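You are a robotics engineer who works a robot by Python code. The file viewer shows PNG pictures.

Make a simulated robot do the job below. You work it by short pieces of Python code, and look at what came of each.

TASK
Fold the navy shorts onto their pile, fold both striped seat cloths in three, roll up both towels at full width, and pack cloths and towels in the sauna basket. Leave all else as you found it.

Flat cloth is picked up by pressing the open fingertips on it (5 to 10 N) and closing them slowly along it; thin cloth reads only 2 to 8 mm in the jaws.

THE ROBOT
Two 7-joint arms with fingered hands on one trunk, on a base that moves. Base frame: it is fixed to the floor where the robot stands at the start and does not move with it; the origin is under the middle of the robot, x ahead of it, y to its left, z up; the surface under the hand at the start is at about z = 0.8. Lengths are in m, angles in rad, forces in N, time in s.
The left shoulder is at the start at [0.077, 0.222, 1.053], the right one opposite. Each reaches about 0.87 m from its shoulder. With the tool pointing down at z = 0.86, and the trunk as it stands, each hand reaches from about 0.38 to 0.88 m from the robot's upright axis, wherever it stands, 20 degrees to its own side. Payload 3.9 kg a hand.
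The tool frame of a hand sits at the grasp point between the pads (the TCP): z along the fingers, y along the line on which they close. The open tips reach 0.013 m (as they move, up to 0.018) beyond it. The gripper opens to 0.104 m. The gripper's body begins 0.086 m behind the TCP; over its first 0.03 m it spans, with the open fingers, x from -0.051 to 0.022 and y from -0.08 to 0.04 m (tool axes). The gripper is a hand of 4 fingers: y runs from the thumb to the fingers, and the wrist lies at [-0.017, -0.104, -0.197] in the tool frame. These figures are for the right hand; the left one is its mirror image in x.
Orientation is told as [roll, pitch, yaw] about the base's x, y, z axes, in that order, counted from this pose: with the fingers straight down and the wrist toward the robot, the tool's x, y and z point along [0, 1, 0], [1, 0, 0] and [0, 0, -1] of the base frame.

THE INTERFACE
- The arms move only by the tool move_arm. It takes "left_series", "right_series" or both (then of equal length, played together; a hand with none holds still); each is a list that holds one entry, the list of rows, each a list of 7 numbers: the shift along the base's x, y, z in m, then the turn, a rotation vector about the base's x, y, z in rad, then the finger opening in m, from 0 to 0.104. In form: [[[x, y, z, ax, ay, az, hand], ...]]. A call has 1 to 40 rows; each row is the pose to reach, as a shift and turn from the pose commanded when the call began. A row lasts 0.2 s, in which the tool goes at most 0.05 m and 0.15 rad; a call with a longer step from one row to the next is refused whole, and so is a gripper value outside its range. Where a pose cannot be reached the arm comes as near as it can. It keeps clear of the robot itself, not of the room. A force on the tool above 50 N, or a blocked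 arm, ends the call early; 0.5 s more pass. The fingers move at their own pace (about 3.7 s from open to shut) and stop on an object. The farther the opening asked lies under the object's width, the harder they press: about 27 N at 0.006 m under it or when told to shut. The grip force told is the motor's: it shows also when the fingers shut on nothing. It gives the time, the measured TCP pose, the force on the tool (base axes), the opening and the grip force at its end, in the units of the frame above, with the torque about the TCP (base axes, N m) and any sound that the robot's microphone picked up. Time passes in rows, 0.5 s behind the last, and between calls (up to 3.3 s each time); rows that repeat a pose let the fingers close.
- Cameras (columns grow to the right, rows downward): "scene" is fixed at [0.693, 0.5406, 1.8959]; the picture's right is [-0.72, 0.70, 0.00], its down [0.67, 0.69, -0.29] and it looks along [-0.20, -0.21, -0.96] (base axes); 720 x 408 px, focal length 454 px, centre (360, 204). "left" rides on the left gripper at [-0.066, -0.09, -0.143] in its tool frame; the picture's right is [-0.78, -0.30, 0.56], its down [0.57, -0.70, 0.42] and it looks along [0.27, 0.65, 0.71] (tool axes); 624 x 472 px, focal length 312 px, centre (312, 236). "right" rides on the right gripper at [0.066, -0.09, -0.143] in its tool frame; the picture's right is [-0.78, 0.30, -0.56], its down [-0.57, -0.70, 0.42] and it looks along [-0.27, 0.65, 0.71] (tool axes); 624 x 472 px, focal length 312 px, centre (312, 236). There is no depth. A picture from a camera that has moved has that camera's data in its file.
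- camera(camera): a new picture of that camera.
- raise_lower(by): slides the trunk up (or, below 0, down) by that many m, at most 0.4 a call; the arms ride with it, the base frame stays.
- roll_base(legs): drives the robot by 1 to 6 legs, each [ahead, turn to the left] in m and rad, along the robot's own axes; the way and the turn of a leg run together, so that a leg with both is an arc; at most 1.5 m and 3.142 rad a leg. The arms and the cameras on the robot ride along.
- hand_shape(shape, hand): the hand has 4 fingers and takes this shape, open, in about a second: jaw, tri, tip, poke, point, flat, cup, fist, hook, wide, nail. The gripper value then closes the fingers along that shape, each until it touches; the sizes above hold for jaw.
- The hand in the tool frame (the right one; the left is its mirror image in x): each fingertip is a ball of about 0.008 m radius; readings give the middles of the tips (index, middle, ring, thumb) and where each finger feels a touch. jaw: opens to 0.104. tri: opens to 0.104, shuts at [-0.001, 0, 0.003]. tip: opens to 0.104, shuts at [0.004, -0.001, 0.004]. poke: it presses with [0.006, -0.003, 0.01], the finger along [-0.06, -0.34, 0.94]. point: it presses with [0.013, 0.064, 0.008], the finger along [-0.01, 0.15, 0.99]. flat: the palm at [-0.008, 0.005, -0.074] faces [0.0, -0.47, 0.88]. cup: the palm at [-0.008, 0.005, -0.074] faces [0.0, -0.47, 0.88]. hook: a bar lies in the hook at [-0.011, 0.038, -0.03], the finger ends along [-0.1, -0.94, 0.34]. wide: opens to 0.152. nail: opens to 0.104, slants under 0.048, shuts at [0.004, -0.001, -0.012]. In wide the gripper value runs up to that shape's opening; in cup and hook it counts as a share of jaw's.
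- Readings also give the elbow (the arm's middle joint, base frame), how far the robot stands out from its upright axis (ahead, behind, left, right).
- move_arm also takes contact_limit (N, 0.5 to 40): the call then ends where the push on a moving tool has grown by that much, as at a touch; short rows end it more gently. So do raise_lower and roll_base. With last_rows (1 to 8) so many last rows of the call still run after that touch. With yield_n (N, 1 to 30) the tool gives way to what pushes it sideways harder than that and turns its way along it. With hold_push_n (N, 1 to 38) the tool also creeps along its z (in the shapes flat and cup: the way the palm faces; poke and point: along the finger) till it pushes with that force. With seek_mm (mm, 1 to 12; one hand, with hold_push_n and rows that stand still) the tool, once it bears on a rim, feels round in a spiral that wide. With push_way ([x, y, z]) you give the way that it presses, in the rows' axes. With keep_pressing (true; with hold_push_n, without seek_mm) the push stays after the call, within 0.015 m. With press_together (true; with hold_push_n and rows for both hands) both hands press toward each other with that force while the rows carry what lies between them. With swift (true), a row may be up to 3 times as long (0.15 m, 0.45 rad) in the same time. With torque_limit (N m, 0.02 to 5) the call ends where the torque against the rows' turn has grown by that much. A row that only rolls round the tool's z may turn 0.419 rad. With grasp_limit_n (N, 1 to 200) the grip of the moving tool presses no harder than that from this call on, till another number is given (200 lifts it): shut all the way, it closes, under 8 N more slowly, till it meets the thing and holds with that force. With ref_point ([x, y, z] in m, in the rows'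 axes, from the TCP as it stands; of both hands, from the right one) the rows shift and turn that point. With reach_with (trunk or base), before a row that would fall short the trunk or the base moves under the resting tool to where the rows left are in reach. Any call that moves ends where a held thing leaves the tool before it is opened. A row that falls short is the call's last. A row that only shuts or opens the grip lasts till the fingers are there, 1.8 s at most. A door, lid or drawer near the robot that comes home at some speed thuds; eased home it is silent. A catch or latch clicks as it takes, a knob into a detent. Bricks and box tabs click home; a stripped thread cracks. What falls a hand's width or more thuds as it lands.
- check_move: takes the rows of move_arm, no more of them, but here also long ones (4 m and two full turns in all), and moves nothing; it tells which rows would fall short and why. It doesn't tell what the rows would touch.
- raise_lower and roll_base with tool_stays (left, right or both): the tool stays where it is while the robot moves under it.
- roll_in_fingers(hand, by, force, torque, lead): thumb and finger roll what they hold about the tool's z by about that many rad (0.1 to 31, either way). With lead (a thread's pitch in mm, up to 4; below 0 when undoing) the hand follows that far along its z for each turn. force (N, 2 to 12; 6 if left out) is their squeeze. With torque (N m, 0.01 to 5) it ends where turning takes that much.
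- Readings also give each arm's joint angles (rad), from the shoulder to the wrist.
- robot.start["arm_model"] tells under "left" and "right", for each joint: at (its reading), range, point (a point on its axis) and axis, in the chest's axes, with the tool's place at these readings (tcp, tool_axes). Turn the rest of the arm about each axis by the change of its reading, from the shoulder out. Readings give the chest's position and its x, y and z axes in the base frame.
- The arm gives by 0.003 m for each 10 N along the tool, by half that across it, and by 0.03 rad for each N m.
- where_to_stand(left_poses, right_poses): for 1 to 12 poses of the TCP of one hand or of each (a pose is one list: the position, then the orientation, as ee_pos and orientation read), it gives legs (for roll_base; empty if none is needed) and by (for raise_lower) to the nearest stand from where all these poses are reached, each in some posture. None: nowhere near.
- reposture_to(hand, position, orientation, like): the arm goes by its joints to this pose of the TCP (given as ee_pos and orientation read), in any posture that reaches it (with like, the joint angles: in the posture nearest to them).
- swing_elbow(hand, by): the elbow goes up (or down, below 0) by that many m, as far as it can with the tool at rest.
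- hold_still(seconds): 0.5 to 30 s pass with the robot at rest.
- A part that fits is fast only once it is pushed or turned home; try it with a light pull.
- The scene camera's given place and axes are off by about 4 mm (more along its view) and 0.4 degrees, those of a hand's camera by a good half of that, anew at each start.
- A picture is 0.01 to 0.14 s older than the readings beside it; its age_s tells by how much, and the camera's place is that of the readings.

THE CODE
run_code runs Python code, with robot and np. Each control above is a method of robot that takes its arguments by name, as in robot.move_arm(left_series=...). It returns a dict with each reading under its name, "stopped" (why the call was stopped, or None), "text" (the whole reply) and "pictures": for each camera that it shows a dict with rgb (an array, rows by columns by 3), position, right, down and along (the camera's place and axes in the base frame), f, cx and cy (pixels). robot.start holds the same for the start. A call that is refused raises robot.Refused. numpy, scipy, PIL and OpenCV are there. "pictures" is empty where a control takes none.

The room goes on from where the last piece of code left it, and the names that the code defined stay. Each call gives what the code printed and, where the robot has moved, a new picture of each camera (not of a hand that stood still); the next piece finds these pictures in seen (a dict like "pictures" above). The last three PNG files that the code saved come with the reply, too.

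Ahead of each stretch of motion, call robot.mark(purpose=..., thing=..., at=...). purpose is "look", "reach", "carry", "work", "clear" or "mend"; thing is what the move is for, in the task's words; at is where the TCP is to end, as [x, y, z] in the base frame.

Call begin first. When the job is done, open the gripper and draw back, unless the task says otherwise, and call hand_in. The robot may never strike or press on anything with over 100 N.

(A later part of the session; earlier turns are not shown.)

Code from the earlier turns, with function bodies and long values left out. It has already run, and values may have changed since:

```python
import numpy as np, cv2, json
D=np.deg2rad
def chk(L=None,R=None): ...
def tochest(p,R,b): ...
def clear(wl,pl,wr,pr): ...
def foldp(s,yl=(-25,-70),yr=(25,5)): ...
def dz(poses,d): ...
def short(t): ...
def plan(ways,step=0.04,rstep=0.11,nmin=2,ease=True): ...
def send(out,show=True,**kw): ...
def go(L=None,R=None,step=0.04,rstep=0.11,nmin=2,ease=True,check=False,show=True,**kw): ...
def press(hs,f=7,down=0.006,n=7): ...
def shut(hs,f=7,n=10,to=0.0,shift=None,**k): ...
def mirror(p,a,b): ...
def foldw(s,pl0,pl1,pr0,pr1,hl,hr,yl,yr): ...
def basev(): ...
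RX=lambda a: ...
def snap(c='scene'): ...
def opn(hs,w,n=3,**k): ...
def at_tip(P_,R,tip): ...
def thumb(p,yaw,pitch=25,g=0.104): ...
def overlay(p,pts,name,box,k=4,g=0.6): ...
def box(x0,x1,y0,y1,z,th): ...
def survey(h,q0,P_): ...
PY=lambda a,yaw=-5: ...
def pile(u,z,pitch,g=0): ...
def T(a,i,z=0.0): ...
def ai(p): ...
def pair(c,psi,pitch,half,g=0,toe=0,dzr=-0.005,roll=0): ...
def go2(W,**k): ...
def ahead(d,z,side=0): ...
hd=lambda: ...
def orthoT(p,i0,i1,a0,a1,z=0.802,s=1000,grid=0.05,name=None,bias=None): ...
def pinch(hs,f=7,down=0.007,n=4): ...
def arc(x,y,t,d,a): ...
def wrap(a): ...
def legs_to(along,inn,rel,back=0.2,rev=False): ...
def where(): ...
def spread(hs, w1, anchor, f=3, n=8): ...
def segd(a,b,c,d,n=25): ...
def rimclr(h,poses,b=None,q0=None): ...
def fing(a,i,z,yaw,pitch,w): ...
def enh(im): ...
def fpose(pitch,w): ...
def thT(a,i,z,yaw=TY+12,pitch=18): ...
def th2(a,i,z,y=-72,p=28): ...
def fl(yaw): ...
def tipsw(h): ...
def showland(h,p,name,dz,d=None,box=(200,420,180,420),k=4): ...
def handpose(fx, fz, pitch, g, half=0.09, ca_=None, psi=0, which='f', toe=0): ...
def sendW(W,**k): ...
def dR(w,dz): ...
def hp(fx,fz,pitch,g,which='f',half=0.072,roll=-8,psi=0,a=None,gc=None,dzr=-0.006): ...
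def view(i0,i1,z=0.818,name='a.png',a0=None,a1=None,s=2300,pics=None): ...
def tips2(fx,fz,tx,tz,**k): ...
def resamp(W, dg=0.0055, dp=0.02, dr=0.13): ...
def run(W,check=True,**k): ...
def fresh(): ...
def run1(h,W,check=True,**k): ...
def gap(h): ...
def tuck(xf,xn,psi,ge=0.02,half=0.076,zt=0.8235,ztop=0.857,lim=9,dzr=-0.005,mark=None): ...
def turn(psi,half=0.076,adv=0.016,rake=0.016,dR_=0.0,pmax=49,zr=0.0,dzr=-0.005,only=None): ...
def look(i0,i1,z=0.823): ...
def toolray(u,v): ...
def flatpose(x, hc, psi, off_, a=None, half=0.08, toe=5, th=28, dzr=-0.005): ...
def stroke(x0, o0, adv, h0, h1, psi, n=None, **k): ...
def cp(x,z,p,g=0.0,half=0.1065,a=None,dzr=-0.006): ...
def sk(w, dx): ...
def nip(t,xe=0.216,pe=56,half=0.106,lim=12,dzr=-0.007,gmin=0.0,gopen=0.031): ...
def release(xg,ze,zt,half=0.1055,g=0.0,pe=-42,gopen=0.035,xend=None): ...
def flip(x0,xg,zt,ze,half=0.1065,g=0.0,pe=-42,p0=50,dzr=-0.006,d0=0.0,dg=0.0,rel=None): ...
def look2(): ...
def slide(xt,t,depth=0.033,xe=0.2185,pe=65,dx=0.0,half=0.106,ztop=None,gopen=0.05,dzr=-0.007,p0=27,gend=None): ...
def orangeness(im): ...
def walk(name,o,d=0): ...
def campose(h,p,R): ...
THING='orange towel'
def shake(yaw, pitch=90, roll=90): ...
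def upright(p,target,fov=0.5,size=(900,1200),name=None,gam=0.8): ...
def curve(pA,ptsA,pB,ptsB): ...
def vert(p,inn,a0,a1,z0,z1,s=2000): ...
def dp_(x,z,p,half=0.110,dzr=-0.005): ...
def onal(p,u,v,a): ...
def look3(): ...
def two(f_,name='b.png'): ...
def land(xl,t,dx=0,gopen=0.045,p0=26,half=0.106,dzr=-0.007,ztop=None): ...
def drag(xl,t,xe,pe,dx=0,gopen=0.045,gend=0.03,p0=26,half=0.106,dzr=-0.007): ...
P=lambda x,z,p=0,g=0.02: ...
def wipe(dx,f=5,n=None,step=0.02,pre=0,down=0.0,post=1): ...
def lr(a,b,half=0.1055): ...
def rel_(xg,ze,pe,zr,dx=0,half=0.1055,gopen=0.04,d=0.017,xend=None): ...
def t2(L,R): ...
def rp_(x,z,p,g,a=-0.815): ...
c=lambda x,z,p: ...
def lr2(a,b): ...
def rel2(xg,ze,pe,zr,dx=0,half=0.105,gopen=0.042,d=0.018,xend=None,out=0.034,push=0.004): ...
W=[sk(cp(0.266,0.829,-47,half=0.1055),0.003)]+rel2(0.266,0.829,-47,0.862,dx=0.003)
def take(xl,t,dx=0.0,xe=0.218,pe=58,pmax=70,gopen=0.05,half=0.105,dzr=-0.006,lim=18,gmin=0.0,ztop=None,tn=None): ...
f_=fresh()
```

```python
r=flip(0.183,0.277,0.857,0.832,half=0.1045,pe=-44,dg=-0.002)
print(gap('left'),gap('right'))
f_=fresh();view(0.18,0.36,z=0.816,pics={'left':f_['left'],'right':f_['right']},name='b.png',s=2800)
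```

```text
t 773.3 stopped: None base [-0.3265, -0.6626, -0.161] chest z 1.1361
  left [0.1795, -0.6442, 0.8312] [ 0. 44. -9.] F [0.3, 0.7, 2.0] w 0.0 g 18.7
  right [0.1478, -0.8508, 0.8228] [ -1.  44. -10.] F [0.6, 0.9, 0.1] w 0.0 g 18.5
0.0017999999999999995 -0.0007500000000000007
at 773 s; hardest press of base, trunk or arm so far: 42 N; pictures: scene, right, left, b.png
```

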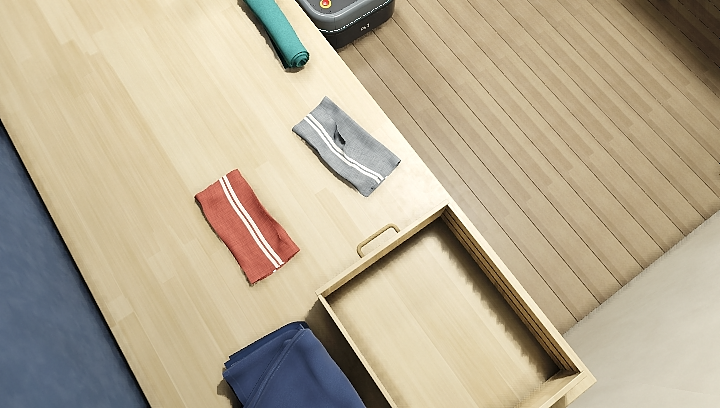

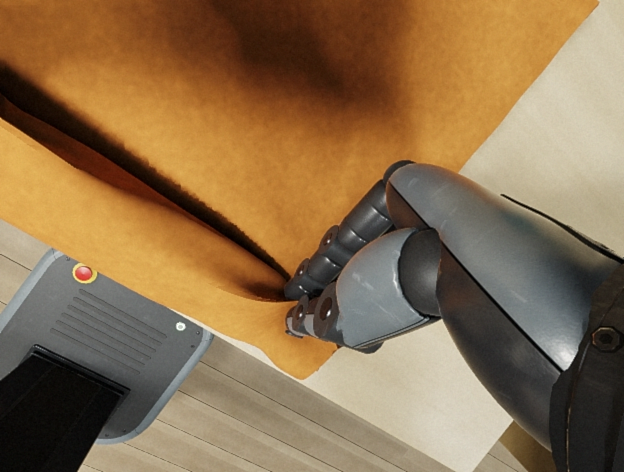

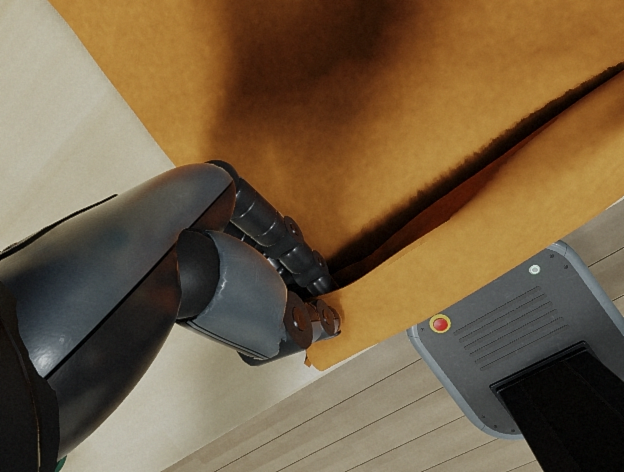

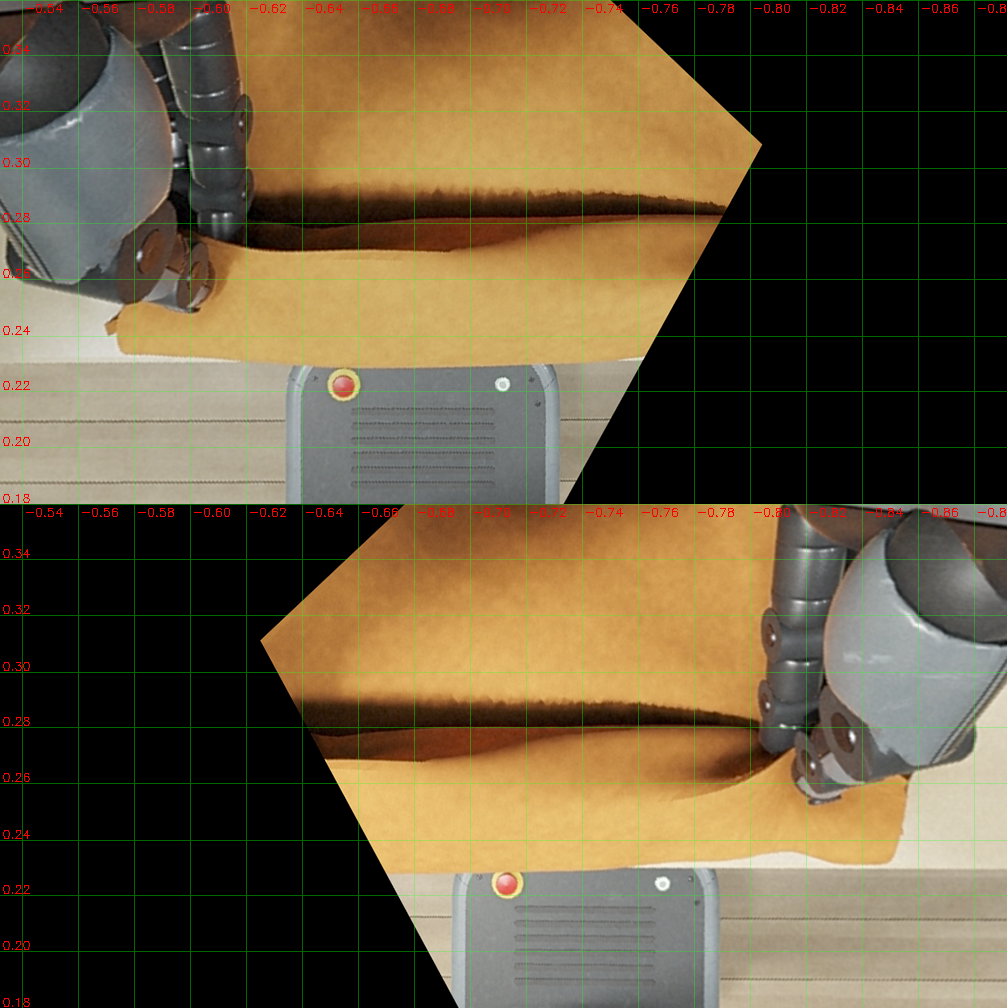

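```python
W=[sk(cp(0.292,0.831,-47,half=0.1045),-0.002)]+rel2(0.292,0.832,-47,0.868,dx=-0.002,half=0.1045,out=0.026,push=0.002,xend=0.29)
robot.mark(purpose='work',thing=THING,at=W[-1][0][0].tolist())
r=run(W,dp=0.012,dr=0.125)
f_=look3()
```

```text
t 776.2 stopped: None base [-0.3265, -0.6626, -0.161] chest z 1.1364
  left [0.1619, -0.6411, 0.8743] [-0.  4. -9.] F [-0.2, 0.0, 0.3] w 0.0407 g 0.0
  right [0.1317, -0.8473, 0.8678] [ 0.  4. -9.] F [0.6, 0.5, 0.0] w 0.0414 g 0.1
at 776 s; hardest press of base, trunk or arm so far: 42 N; pictures: scene, right, left, b.png, a.png
```

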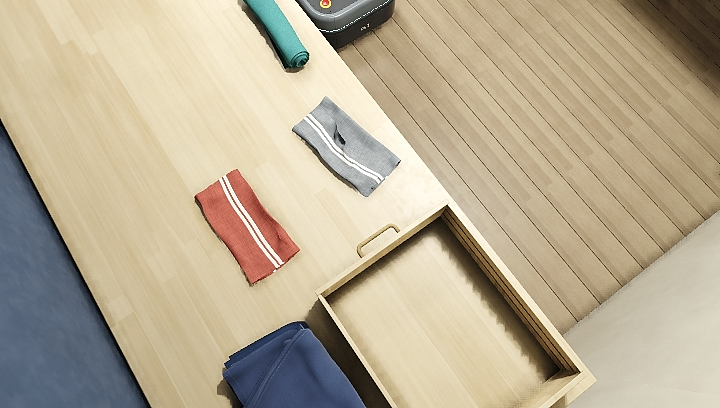

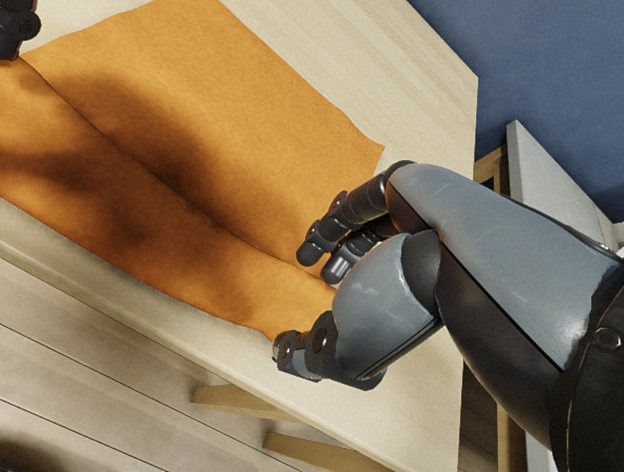

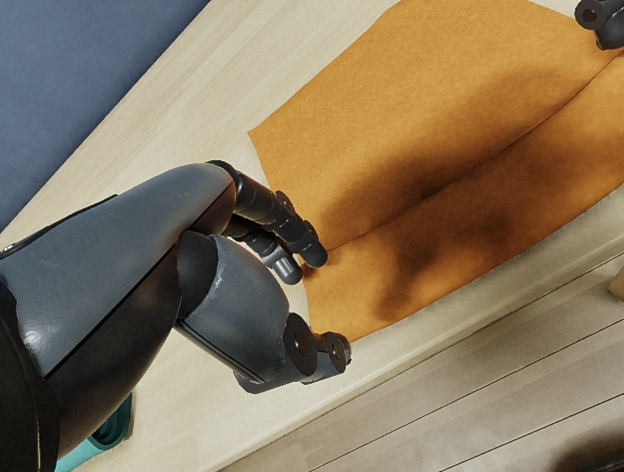

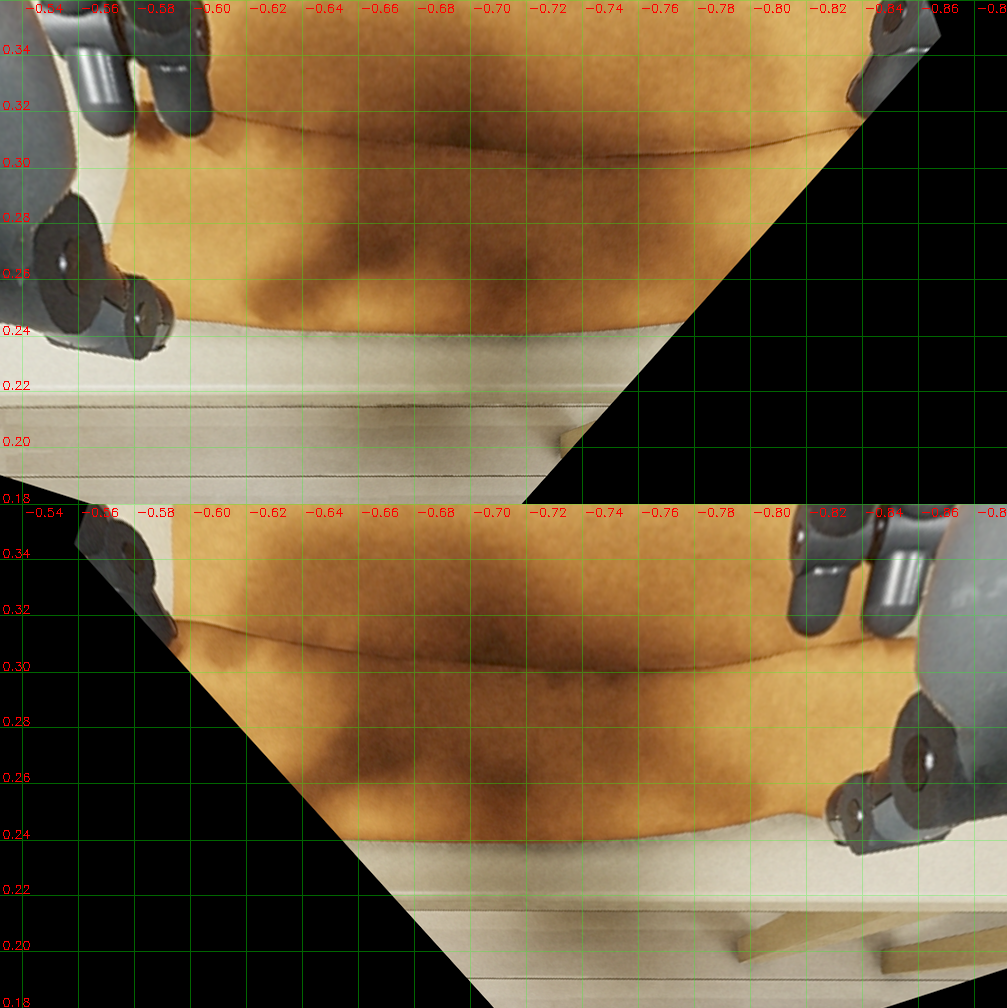

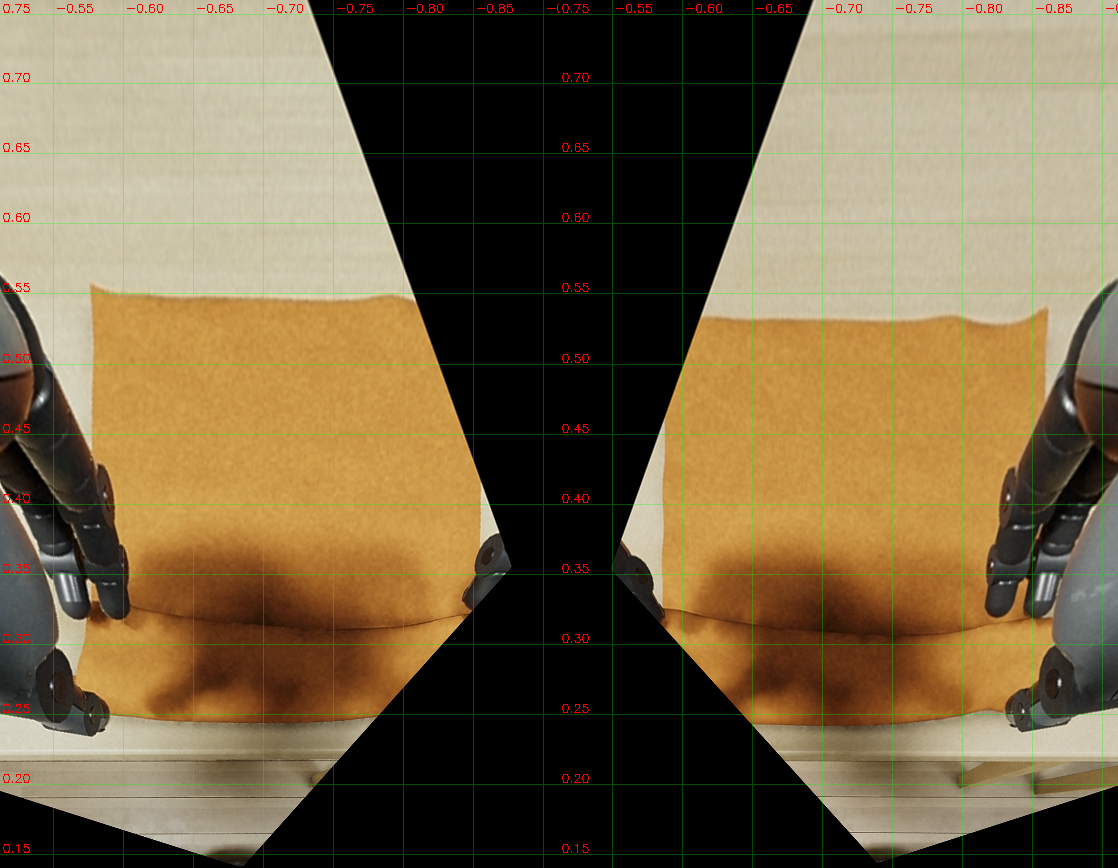

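```python
def take(xl,t,dx=0.0,xe=0.218,pe=58,pmax=68,gopen=0.055,half=0.105,dzr=-0.006,lim=18,gmin=0.0,ztop=None,tn=None):
    K=dict(half=half,roll=0,dzr=dzr,psi=0);z=0.8112+t;tn=tn or t+0.001;d=gopen+0.017
    def pmaxat(fx):
        c=(fx+abs(dx)/2-0.199)/d
        return max(np.rad2deg(np.arcsin((z-0.819)/d)),np.rad2deg(np.arccos(c))-4 if c<1 else -90)
    p0=min(24,pmaxat(xl))
    W=[sk(hp(xl+0.001,ztop or z+0.028,min(6,p0),gopen-0.004,**K),dx),sk(hp(xl,z+0.009,p0,gopen,**K),dx),sk(hp(xl,z,p0,gopen,**K),dx)]
    robot.mark(purpose='work',thing=THING,at=hp(xe,z,pe,t,**K)[0][0].tolist())
    for k in(0.25,0.5,0.75):
        fx=xl+(xe-xl)*k;W.append(sk(hp(fx,z,min(p0+(58-p0)*k,pmaxat(fx)),gopen,**K),dx*(1-k)))
    W+=[hp(xe+0.002,z,58,gopen-0.004,**K),hp(xe+0.001,z,pmax,gopen-0.012,**K),hp(xe+0.001,z+0.0005,pmax-4,(gopen+tn)/2-0.006,**K),hp(xe,0.8112+tn-0.001,pe,tn,**K)]
    print('thumb',[ai(w[0][0]+w[0][1]@np.array([0,-w[0][2]/2-0.009,0.002]))[1:].tolist() for w in W])
    X=resamp(W,dp=0.012,dr=0.125);X+=[tuple((a[0],a[1],gmin) for a in X[-1])]*5
    t_=short(chk([x[0] for x in X][:40],[x[1] for x in X][:40]))
    if 'every row' not in t_:print(t_);return None
    r=sendW(X,grasp_limit_n=lim);print(len(X),'gaps',round(gap('left'),4),round(gap('right'),4));return r
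CA=-0.7155
r=take(0.287,0.011,dx=-0.002,ztop=0.856,tn=0.013)
f_=fresh();two(f_,'a.png')
```

```text
thumb [[0.219, 0.855], [0.214, 0.83], [0.214, 0.821], [0.197, 0.821], [0.189, 0.788], [0.182, 0.773], [0.182, 0.766], [0.195, 0.767], [0.198, 0.783], [0.201, 0.799]]
t 782.4 stopped: None base [-0.3265, -0.6626, -0.161] chest z 1.137
  left [0.109, -0.6353, 0.8138] [ -0. -58.  -9.] F [-1.0, -1.7, 1.3] w 0.008 g 17.8
  right [0.0759, -0.8424, 0.8087] [  0. -58.  -9.] F [0.6, 0.7, 3.2] w 0.0113 g 18.3
26 gaps 0.0059 0.0087
at 782 s; hardest press of base, trunk or arm so far: 42 N; pictures: scene, right, left, a.png
```

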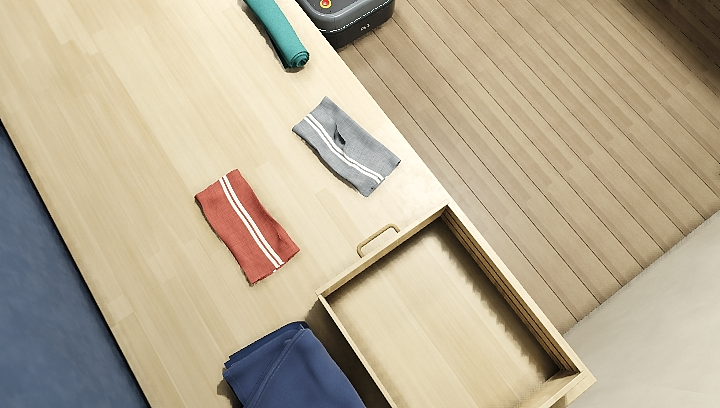

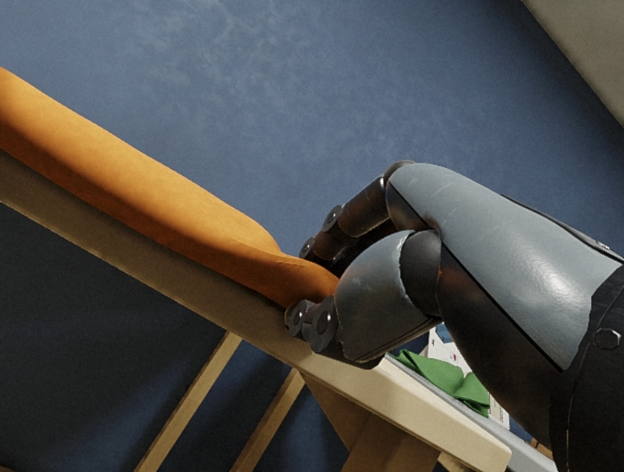

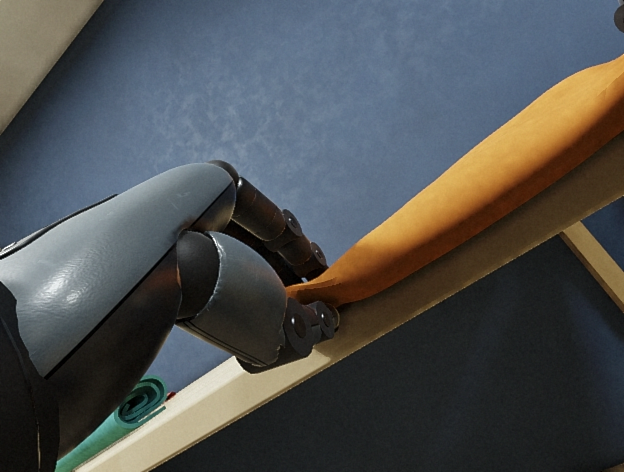

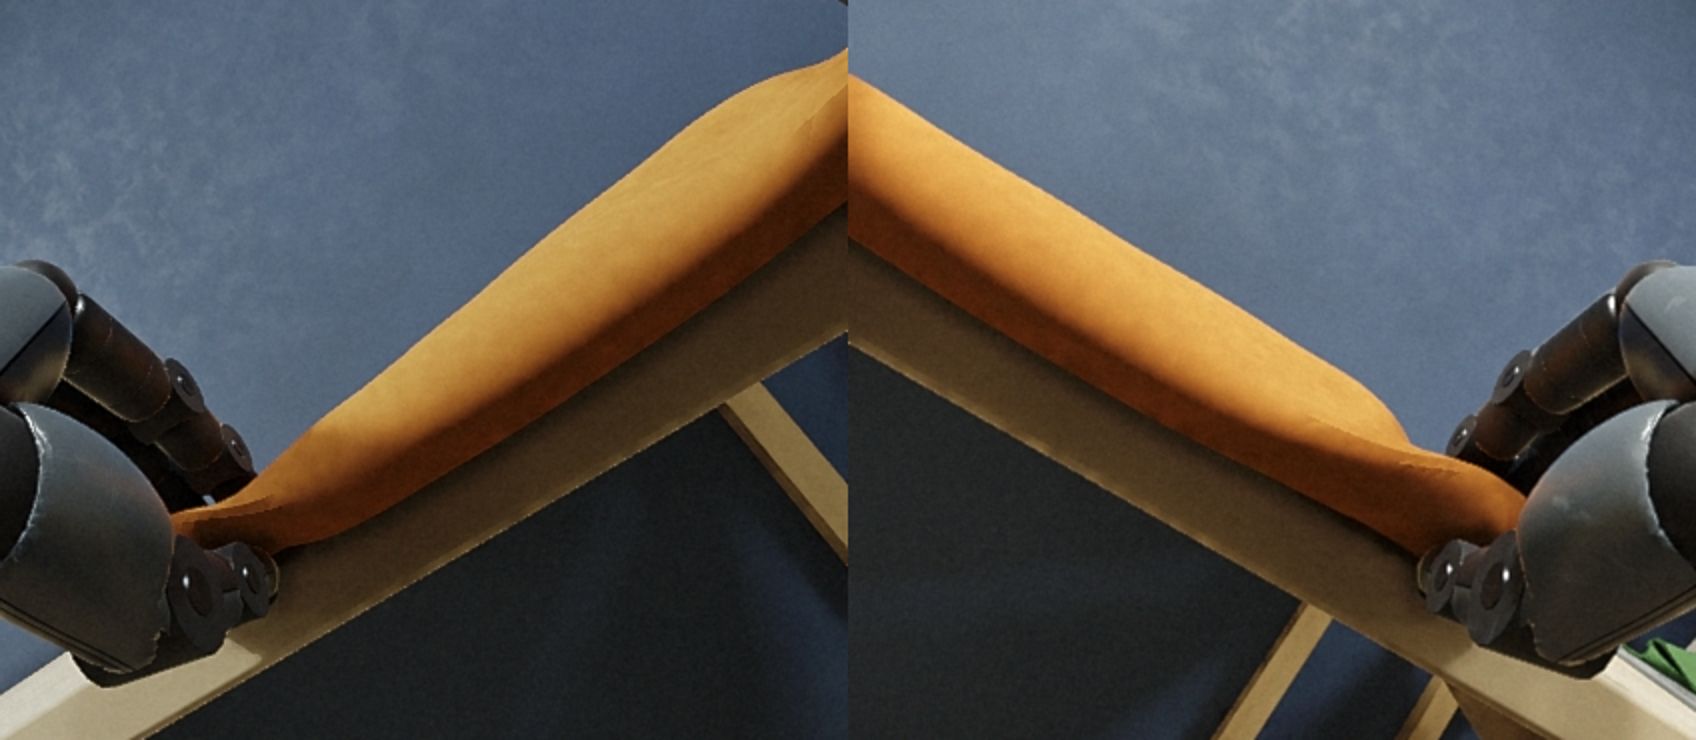

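```python
def flip2(x0,xg,zt,ze,zr,half=0.1045,pe=-46,p0=50,dzr=-0.006,d0=0.0,dg=0.0,out=0.032,gopen=0.048,xend=None,g=0.0):
    L=xg-x0;c=lambda x,z,p,k:sk(cp(x,z,p,g=g,half=half,dzr=dzr),d0+(dg-d0)*k)
    W=[c(x0+0.012,ze-0.003,p0,0),c(x0+0.14*L,ze+0.45*(zt-ze),30,0.1),c(x0+0.40*L,zt,4,0.4),c(x0+0.69*L,zt-0.25*(zt-ze),-22,0.7),c(xg,ze,pe,1)]
    d=max((gap('left')+gap('right'))/2,0)+0.017
    W+=rel2(xg,ze,pe,zr,dx=dg,half=half,gopen=gopen,d=d,out=out,push=0.002,xend=xend)
    robot.mark(purpose='work',thing=THING,at=W[-1][0][0].tolist())
    return run(W,dp=0.012,dr=0.125)
r=flip2(0.180,0.270,0.857,0.833,0.872,dg=0.006,xend=0.28)
f_=look3()
```

```text
t 788.3 stopped: None base [-0.3265, -0.6626, -0.161] chest z 1.1366
  left [0.1529, -0.6427, 0.8767] [ 0.  4. -9.] F [-0.3, 0.0, 0.7] w 0.0462 g 0.1
  right [0.1148, -0.8486, 0.8703] [-0.  4. -9.] F [1.1, 0.8, -0.5] w 0.0473 g 0.0
at 788 s; hardest press of base, trunk or arm so far: 42 N; pictures: scene, right, left, b.png, a.png
```

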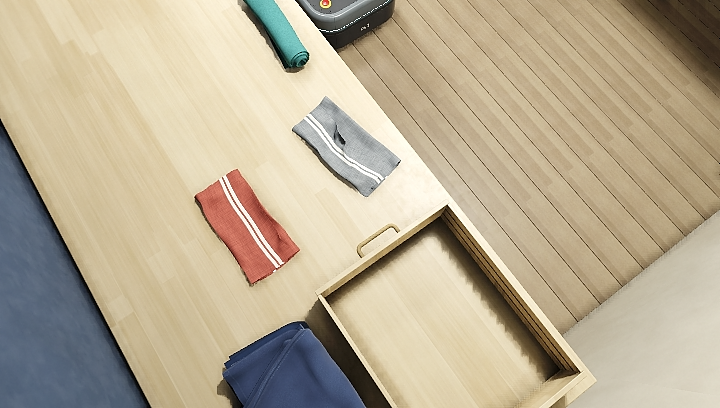

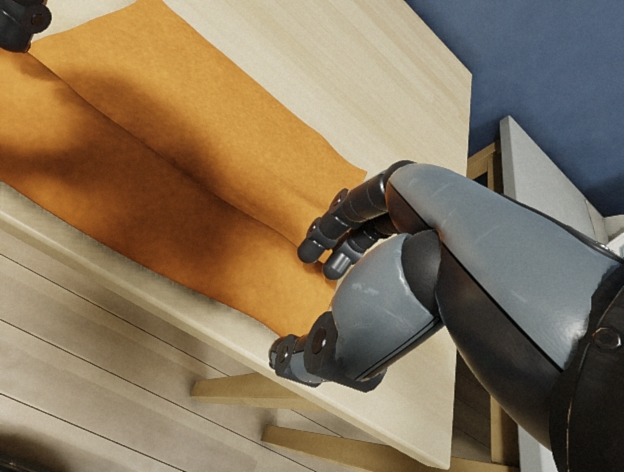

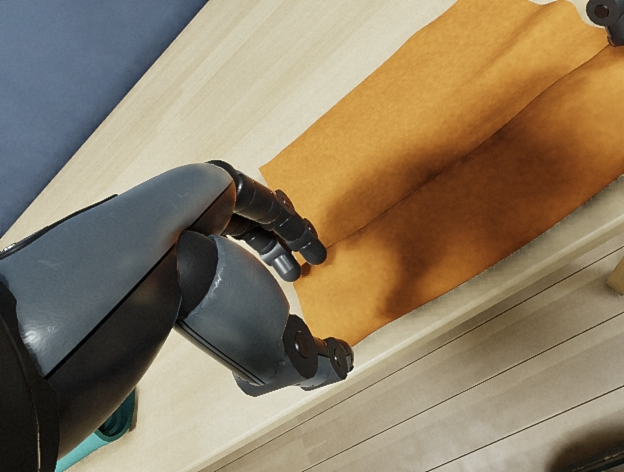

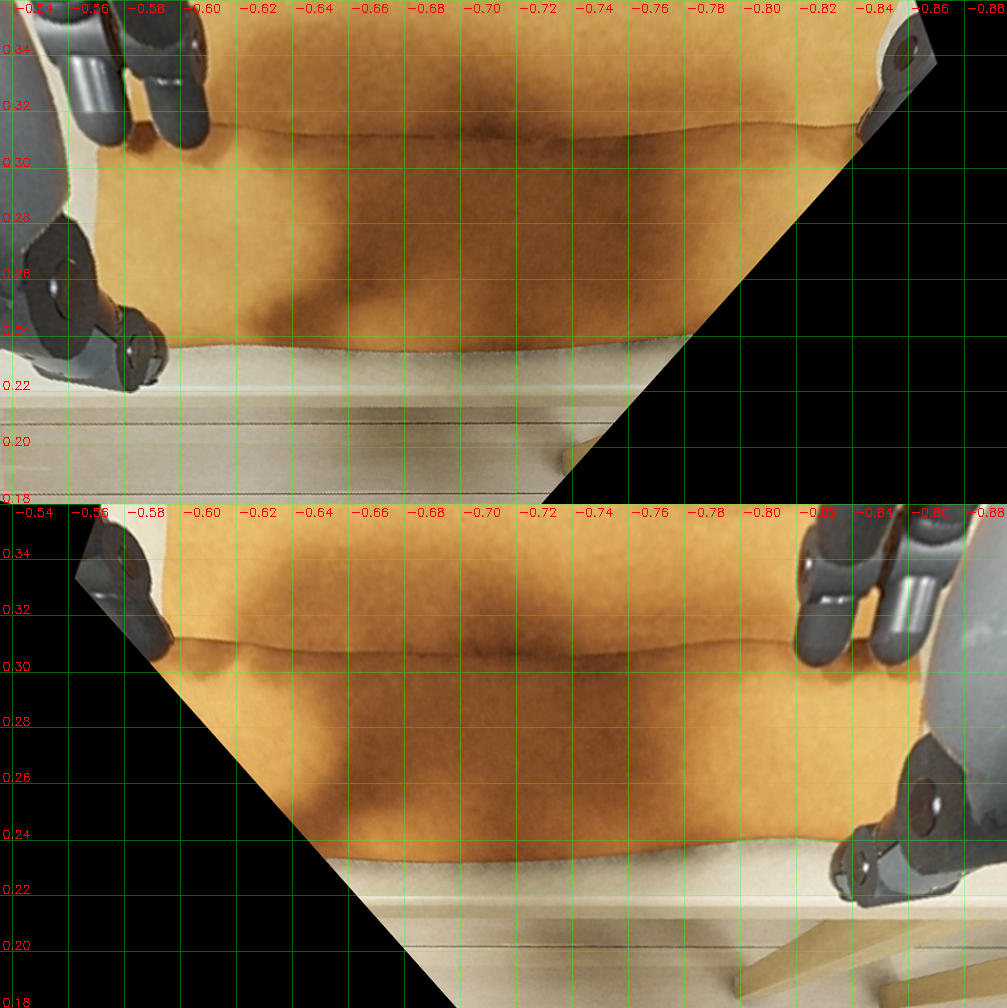

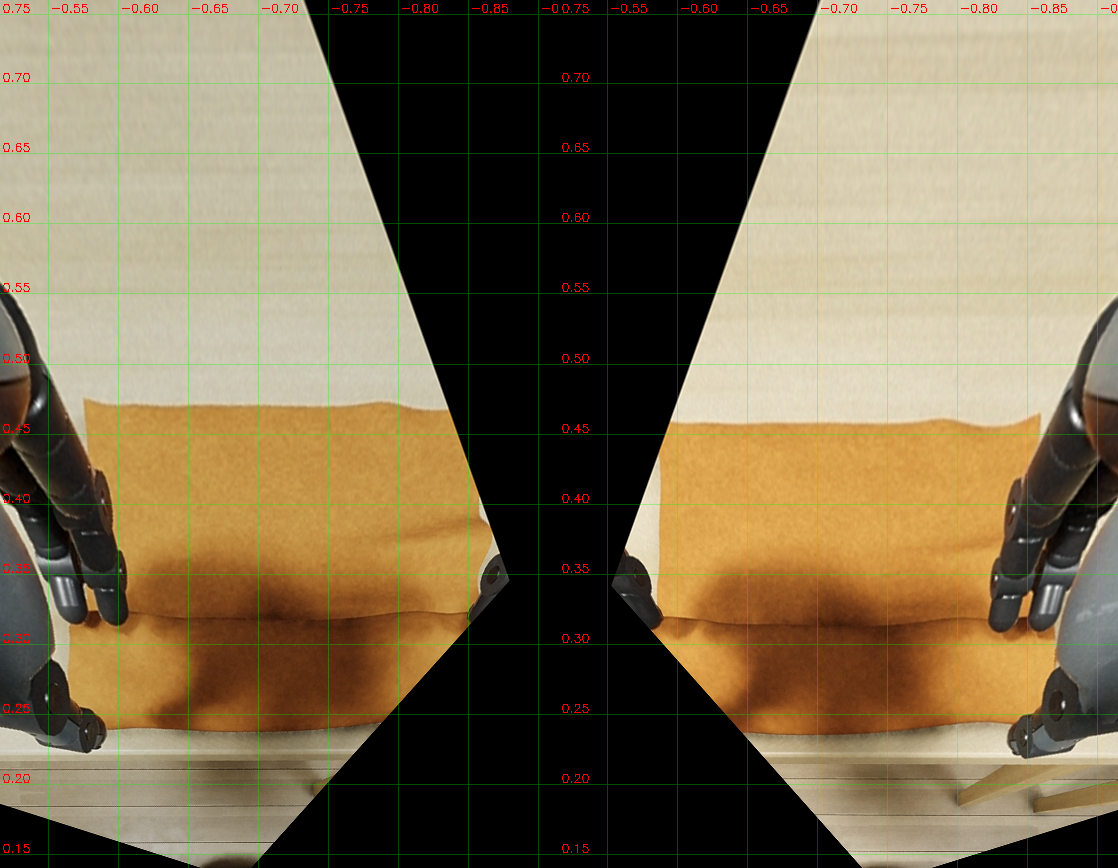

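```python
r=take(0.279,0.0135,dx=0.002,ztop=0.862,tn=0.017,gopen=0.058,pe=60,pmax=68)
f_=fresh();two(f_,'a.png')
```

```text
thumb [[0.21, 0.859], [0.205, 0.83], [0.205, 0.821], [0.193, 0.804], [0.184, 0.788], [0.179, 0.773], [0.181, 0.766], [0.194, 0.767], [0.196, 0.782], [0.199, 0.799]]
t 795.1 stopped: None base [-0.3265, -0.6626, -0.161] chest z 1.1358
  left [0.1089, -0.6353, 0.816] [ -0. -60.  -9.] F [-0.2, -2.1, 1.5] w 0.0092 g 18.1
  right [0.0753, -0.8429, 0.8105] [ -0. -60.  -9.] F [0.1, 0.9, 4.2] w 0.0 g 17.4
24 gaps 0.007 0.0009
at 795 s; hardest press of base, trunk or arm so far: 42 N; pictures: scene, right, left, a.png
```

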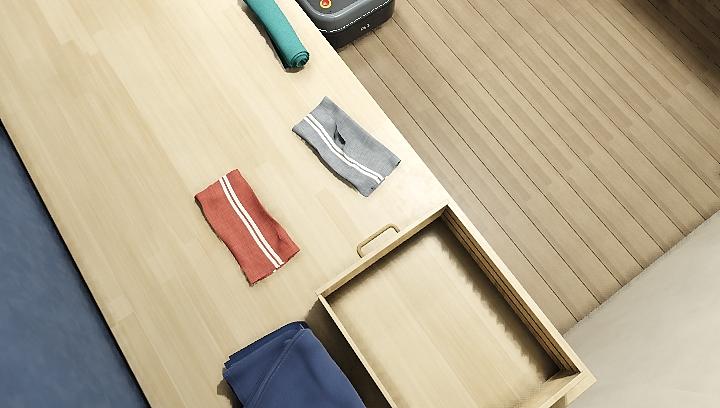

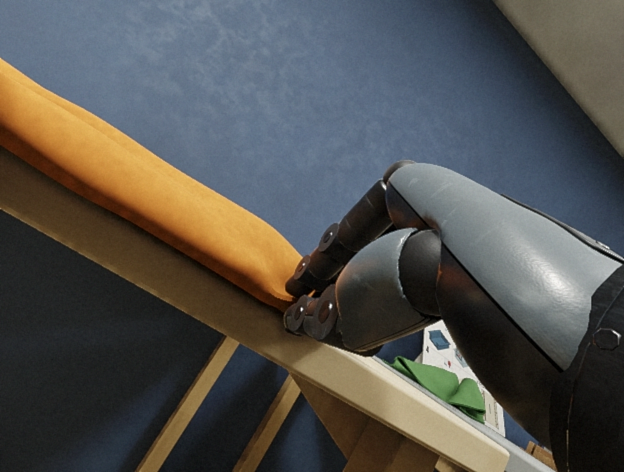

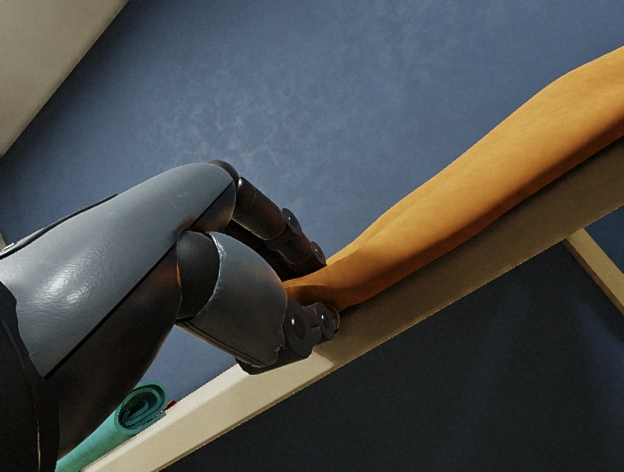

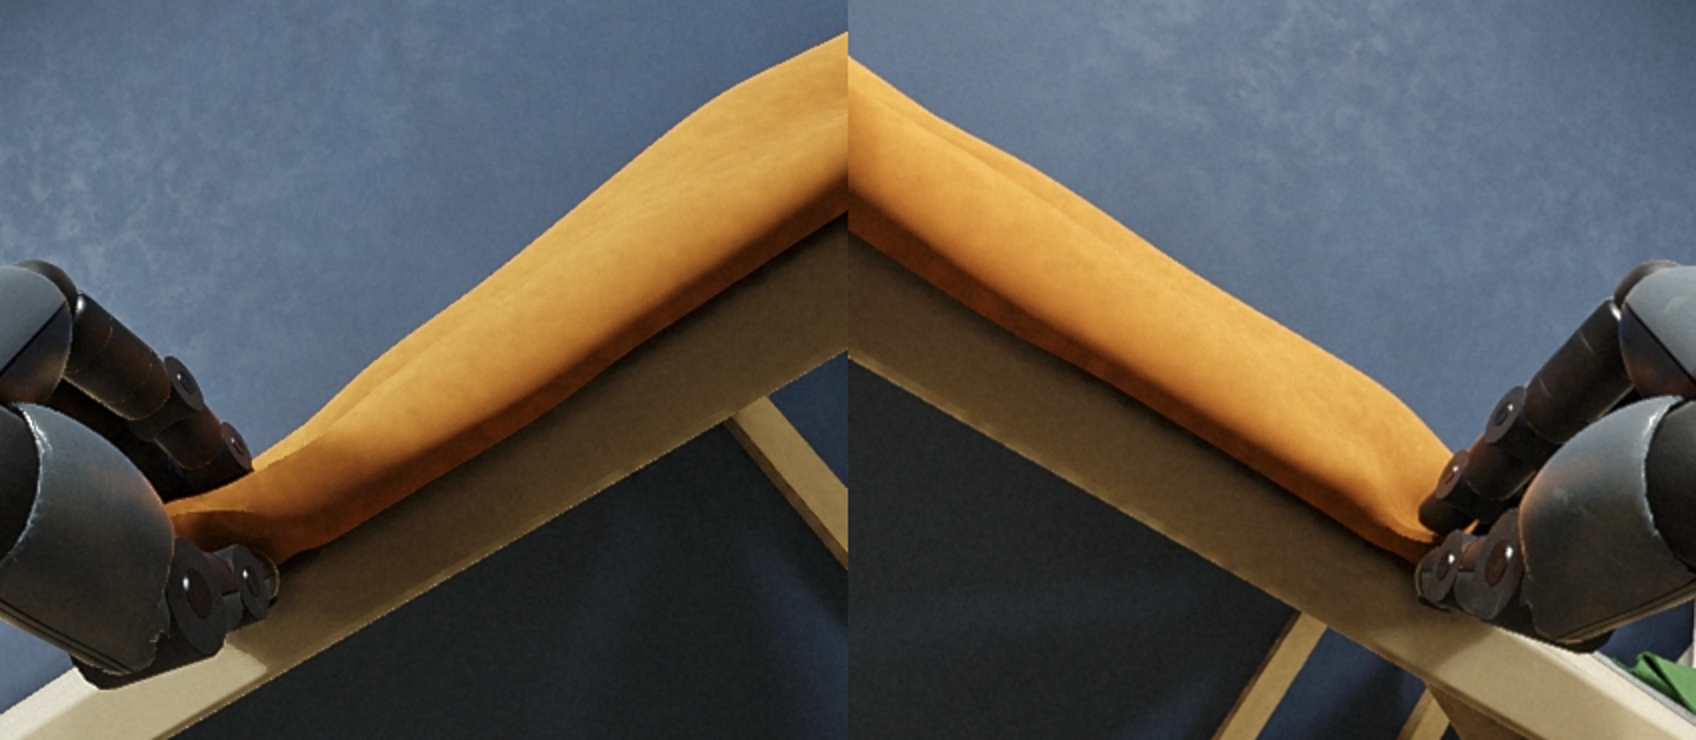

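```python
r=flip2(0.171,0.276,0.862,0.835,0.876,d0=0.018,dg=-0.010,xend=0.285,out=0.030,gopen=0.052)
f_=look3()
```

```text
t 801.6 stopped: None base [-0.3265, -0.6626, -0.161] chest z 1.1372
  left [0.1489, -0.6424, 0.8815] [ 0.  4. -9.] F [0.1, -0.1, 0.4] w 0.0496 g 0.0
  right [0.126, -0.8508, 0.8739] [ 0.  4. -9.] F [0.6, 0.1, -0.6] w 0.0504 g 0.0
at 802 s; hardest press of base, trunk or arm so far: 42 N; pictures: scene, right, left, b.png, a.png
```

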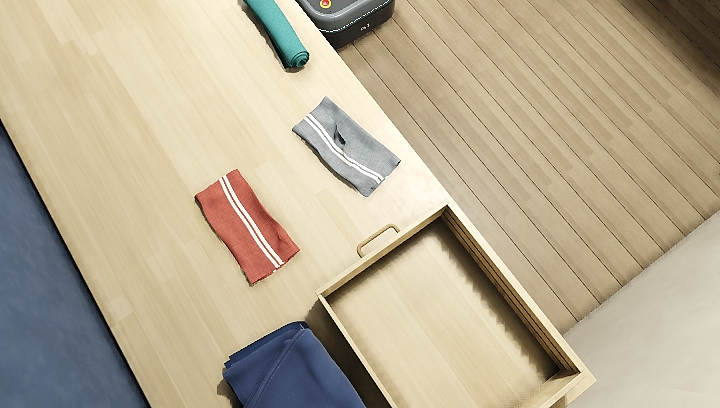

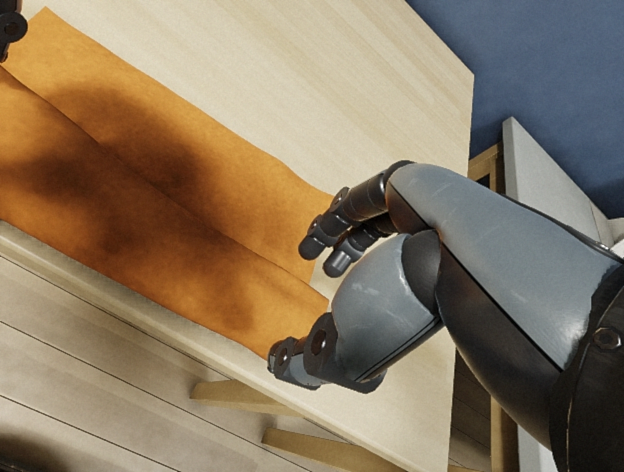

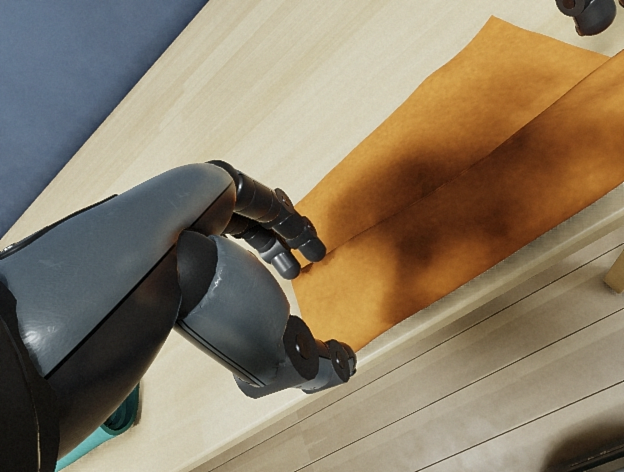

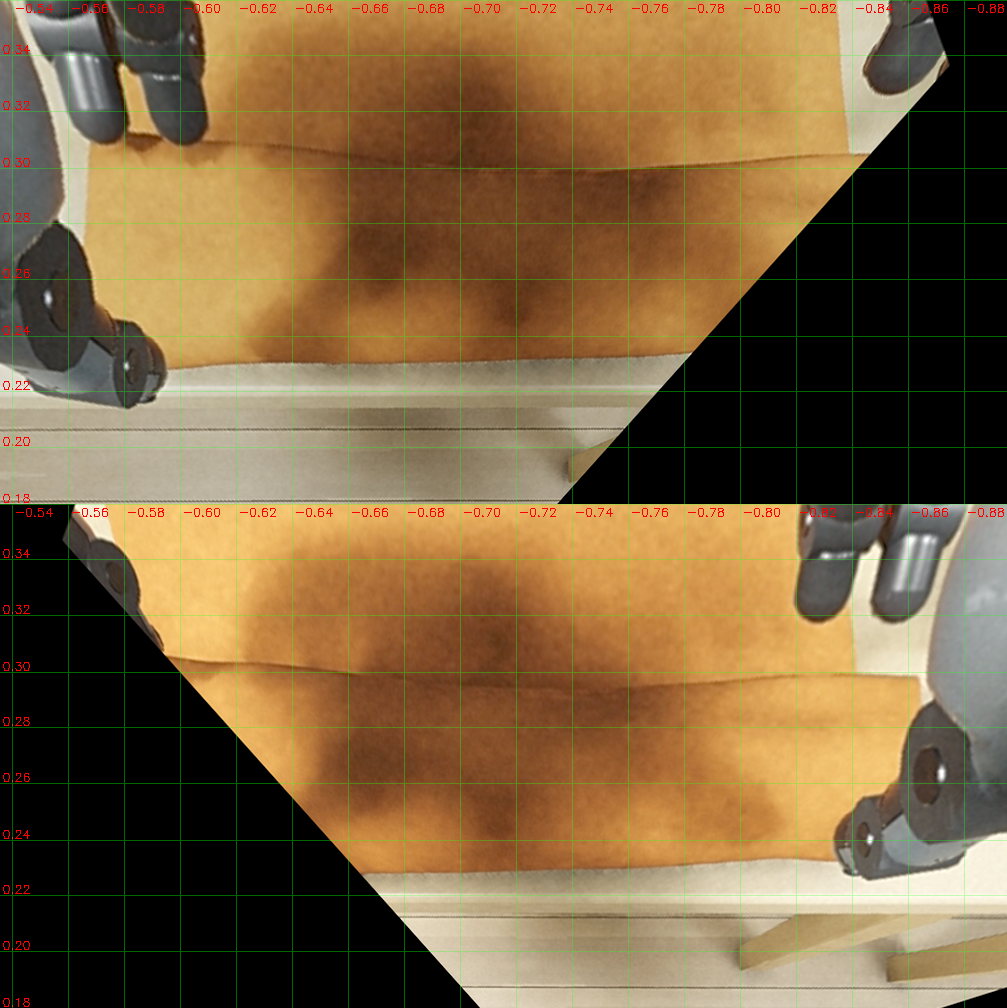

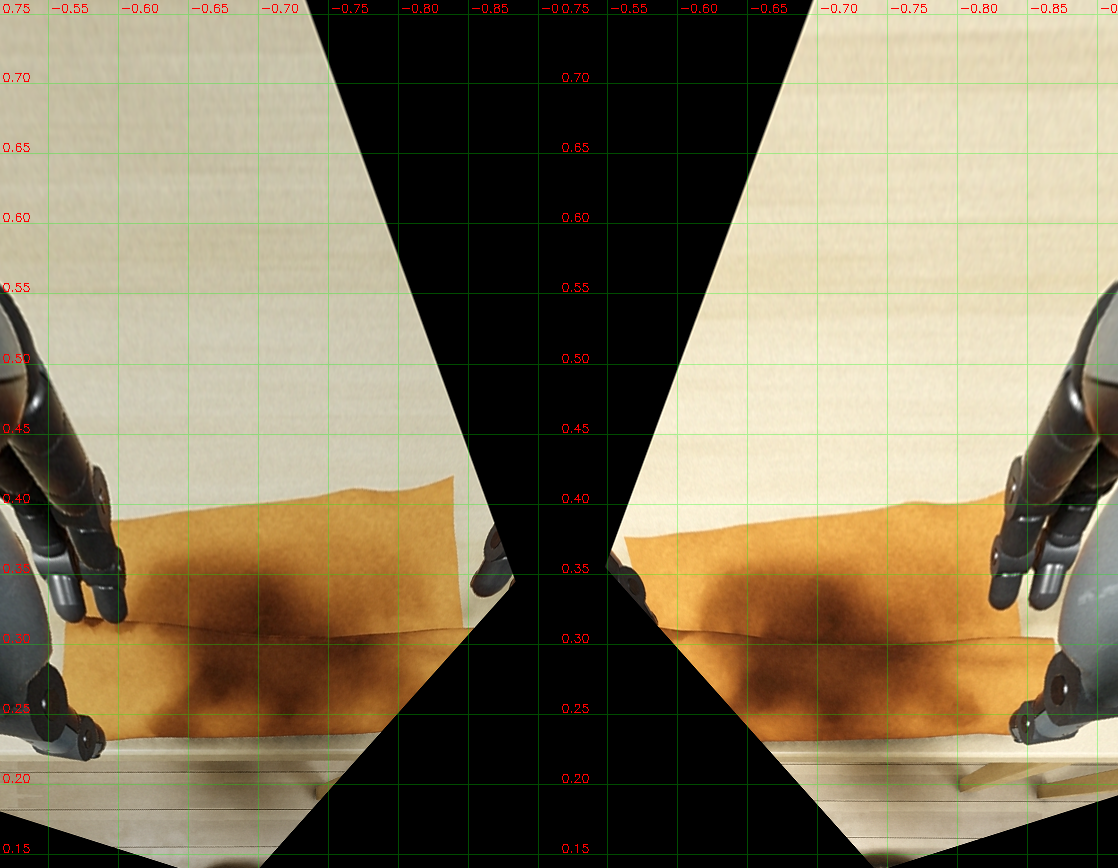

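```python
CA=-0.7145
r=take(0.2775,0.0155,dx=-0.005,ztop=0.868,tn=0.020,gopen=0.062,pe=62,pmax=69,xe=0.2185)
f_=fresh();two(f_,'a.png')
```

```text
thumb [[0.201, 0.863], [0.196, 0.83], [0.196, 0.821], [0.186, 0.803], [0.179, 0.787], [0.175, 0.772], [0.179, 0.764], [0.194, 0.765], [0.196, 0.781], [0.2, 0.798]]
t 807.5 stopped: None base [-0.3265, -0.6626, -0.161] chest z 1.1366
  left [0.1087, -0.6341, 0.8164] [ -1. -62.  -8.] F [0.4, -3.2, 0.4] w 0.0178 g 18.2
  right [0.076, -0.8415, 0.8108] [  0. -62.  -9.] F [0.6, 1.3, 1.0] w 0.0151 g 17.9
25 gaps 0.0109 0.0113
at 807 s; hardest press of base, trunk or arm so far: 42 N; pictures: scene, right, left, a.png
```

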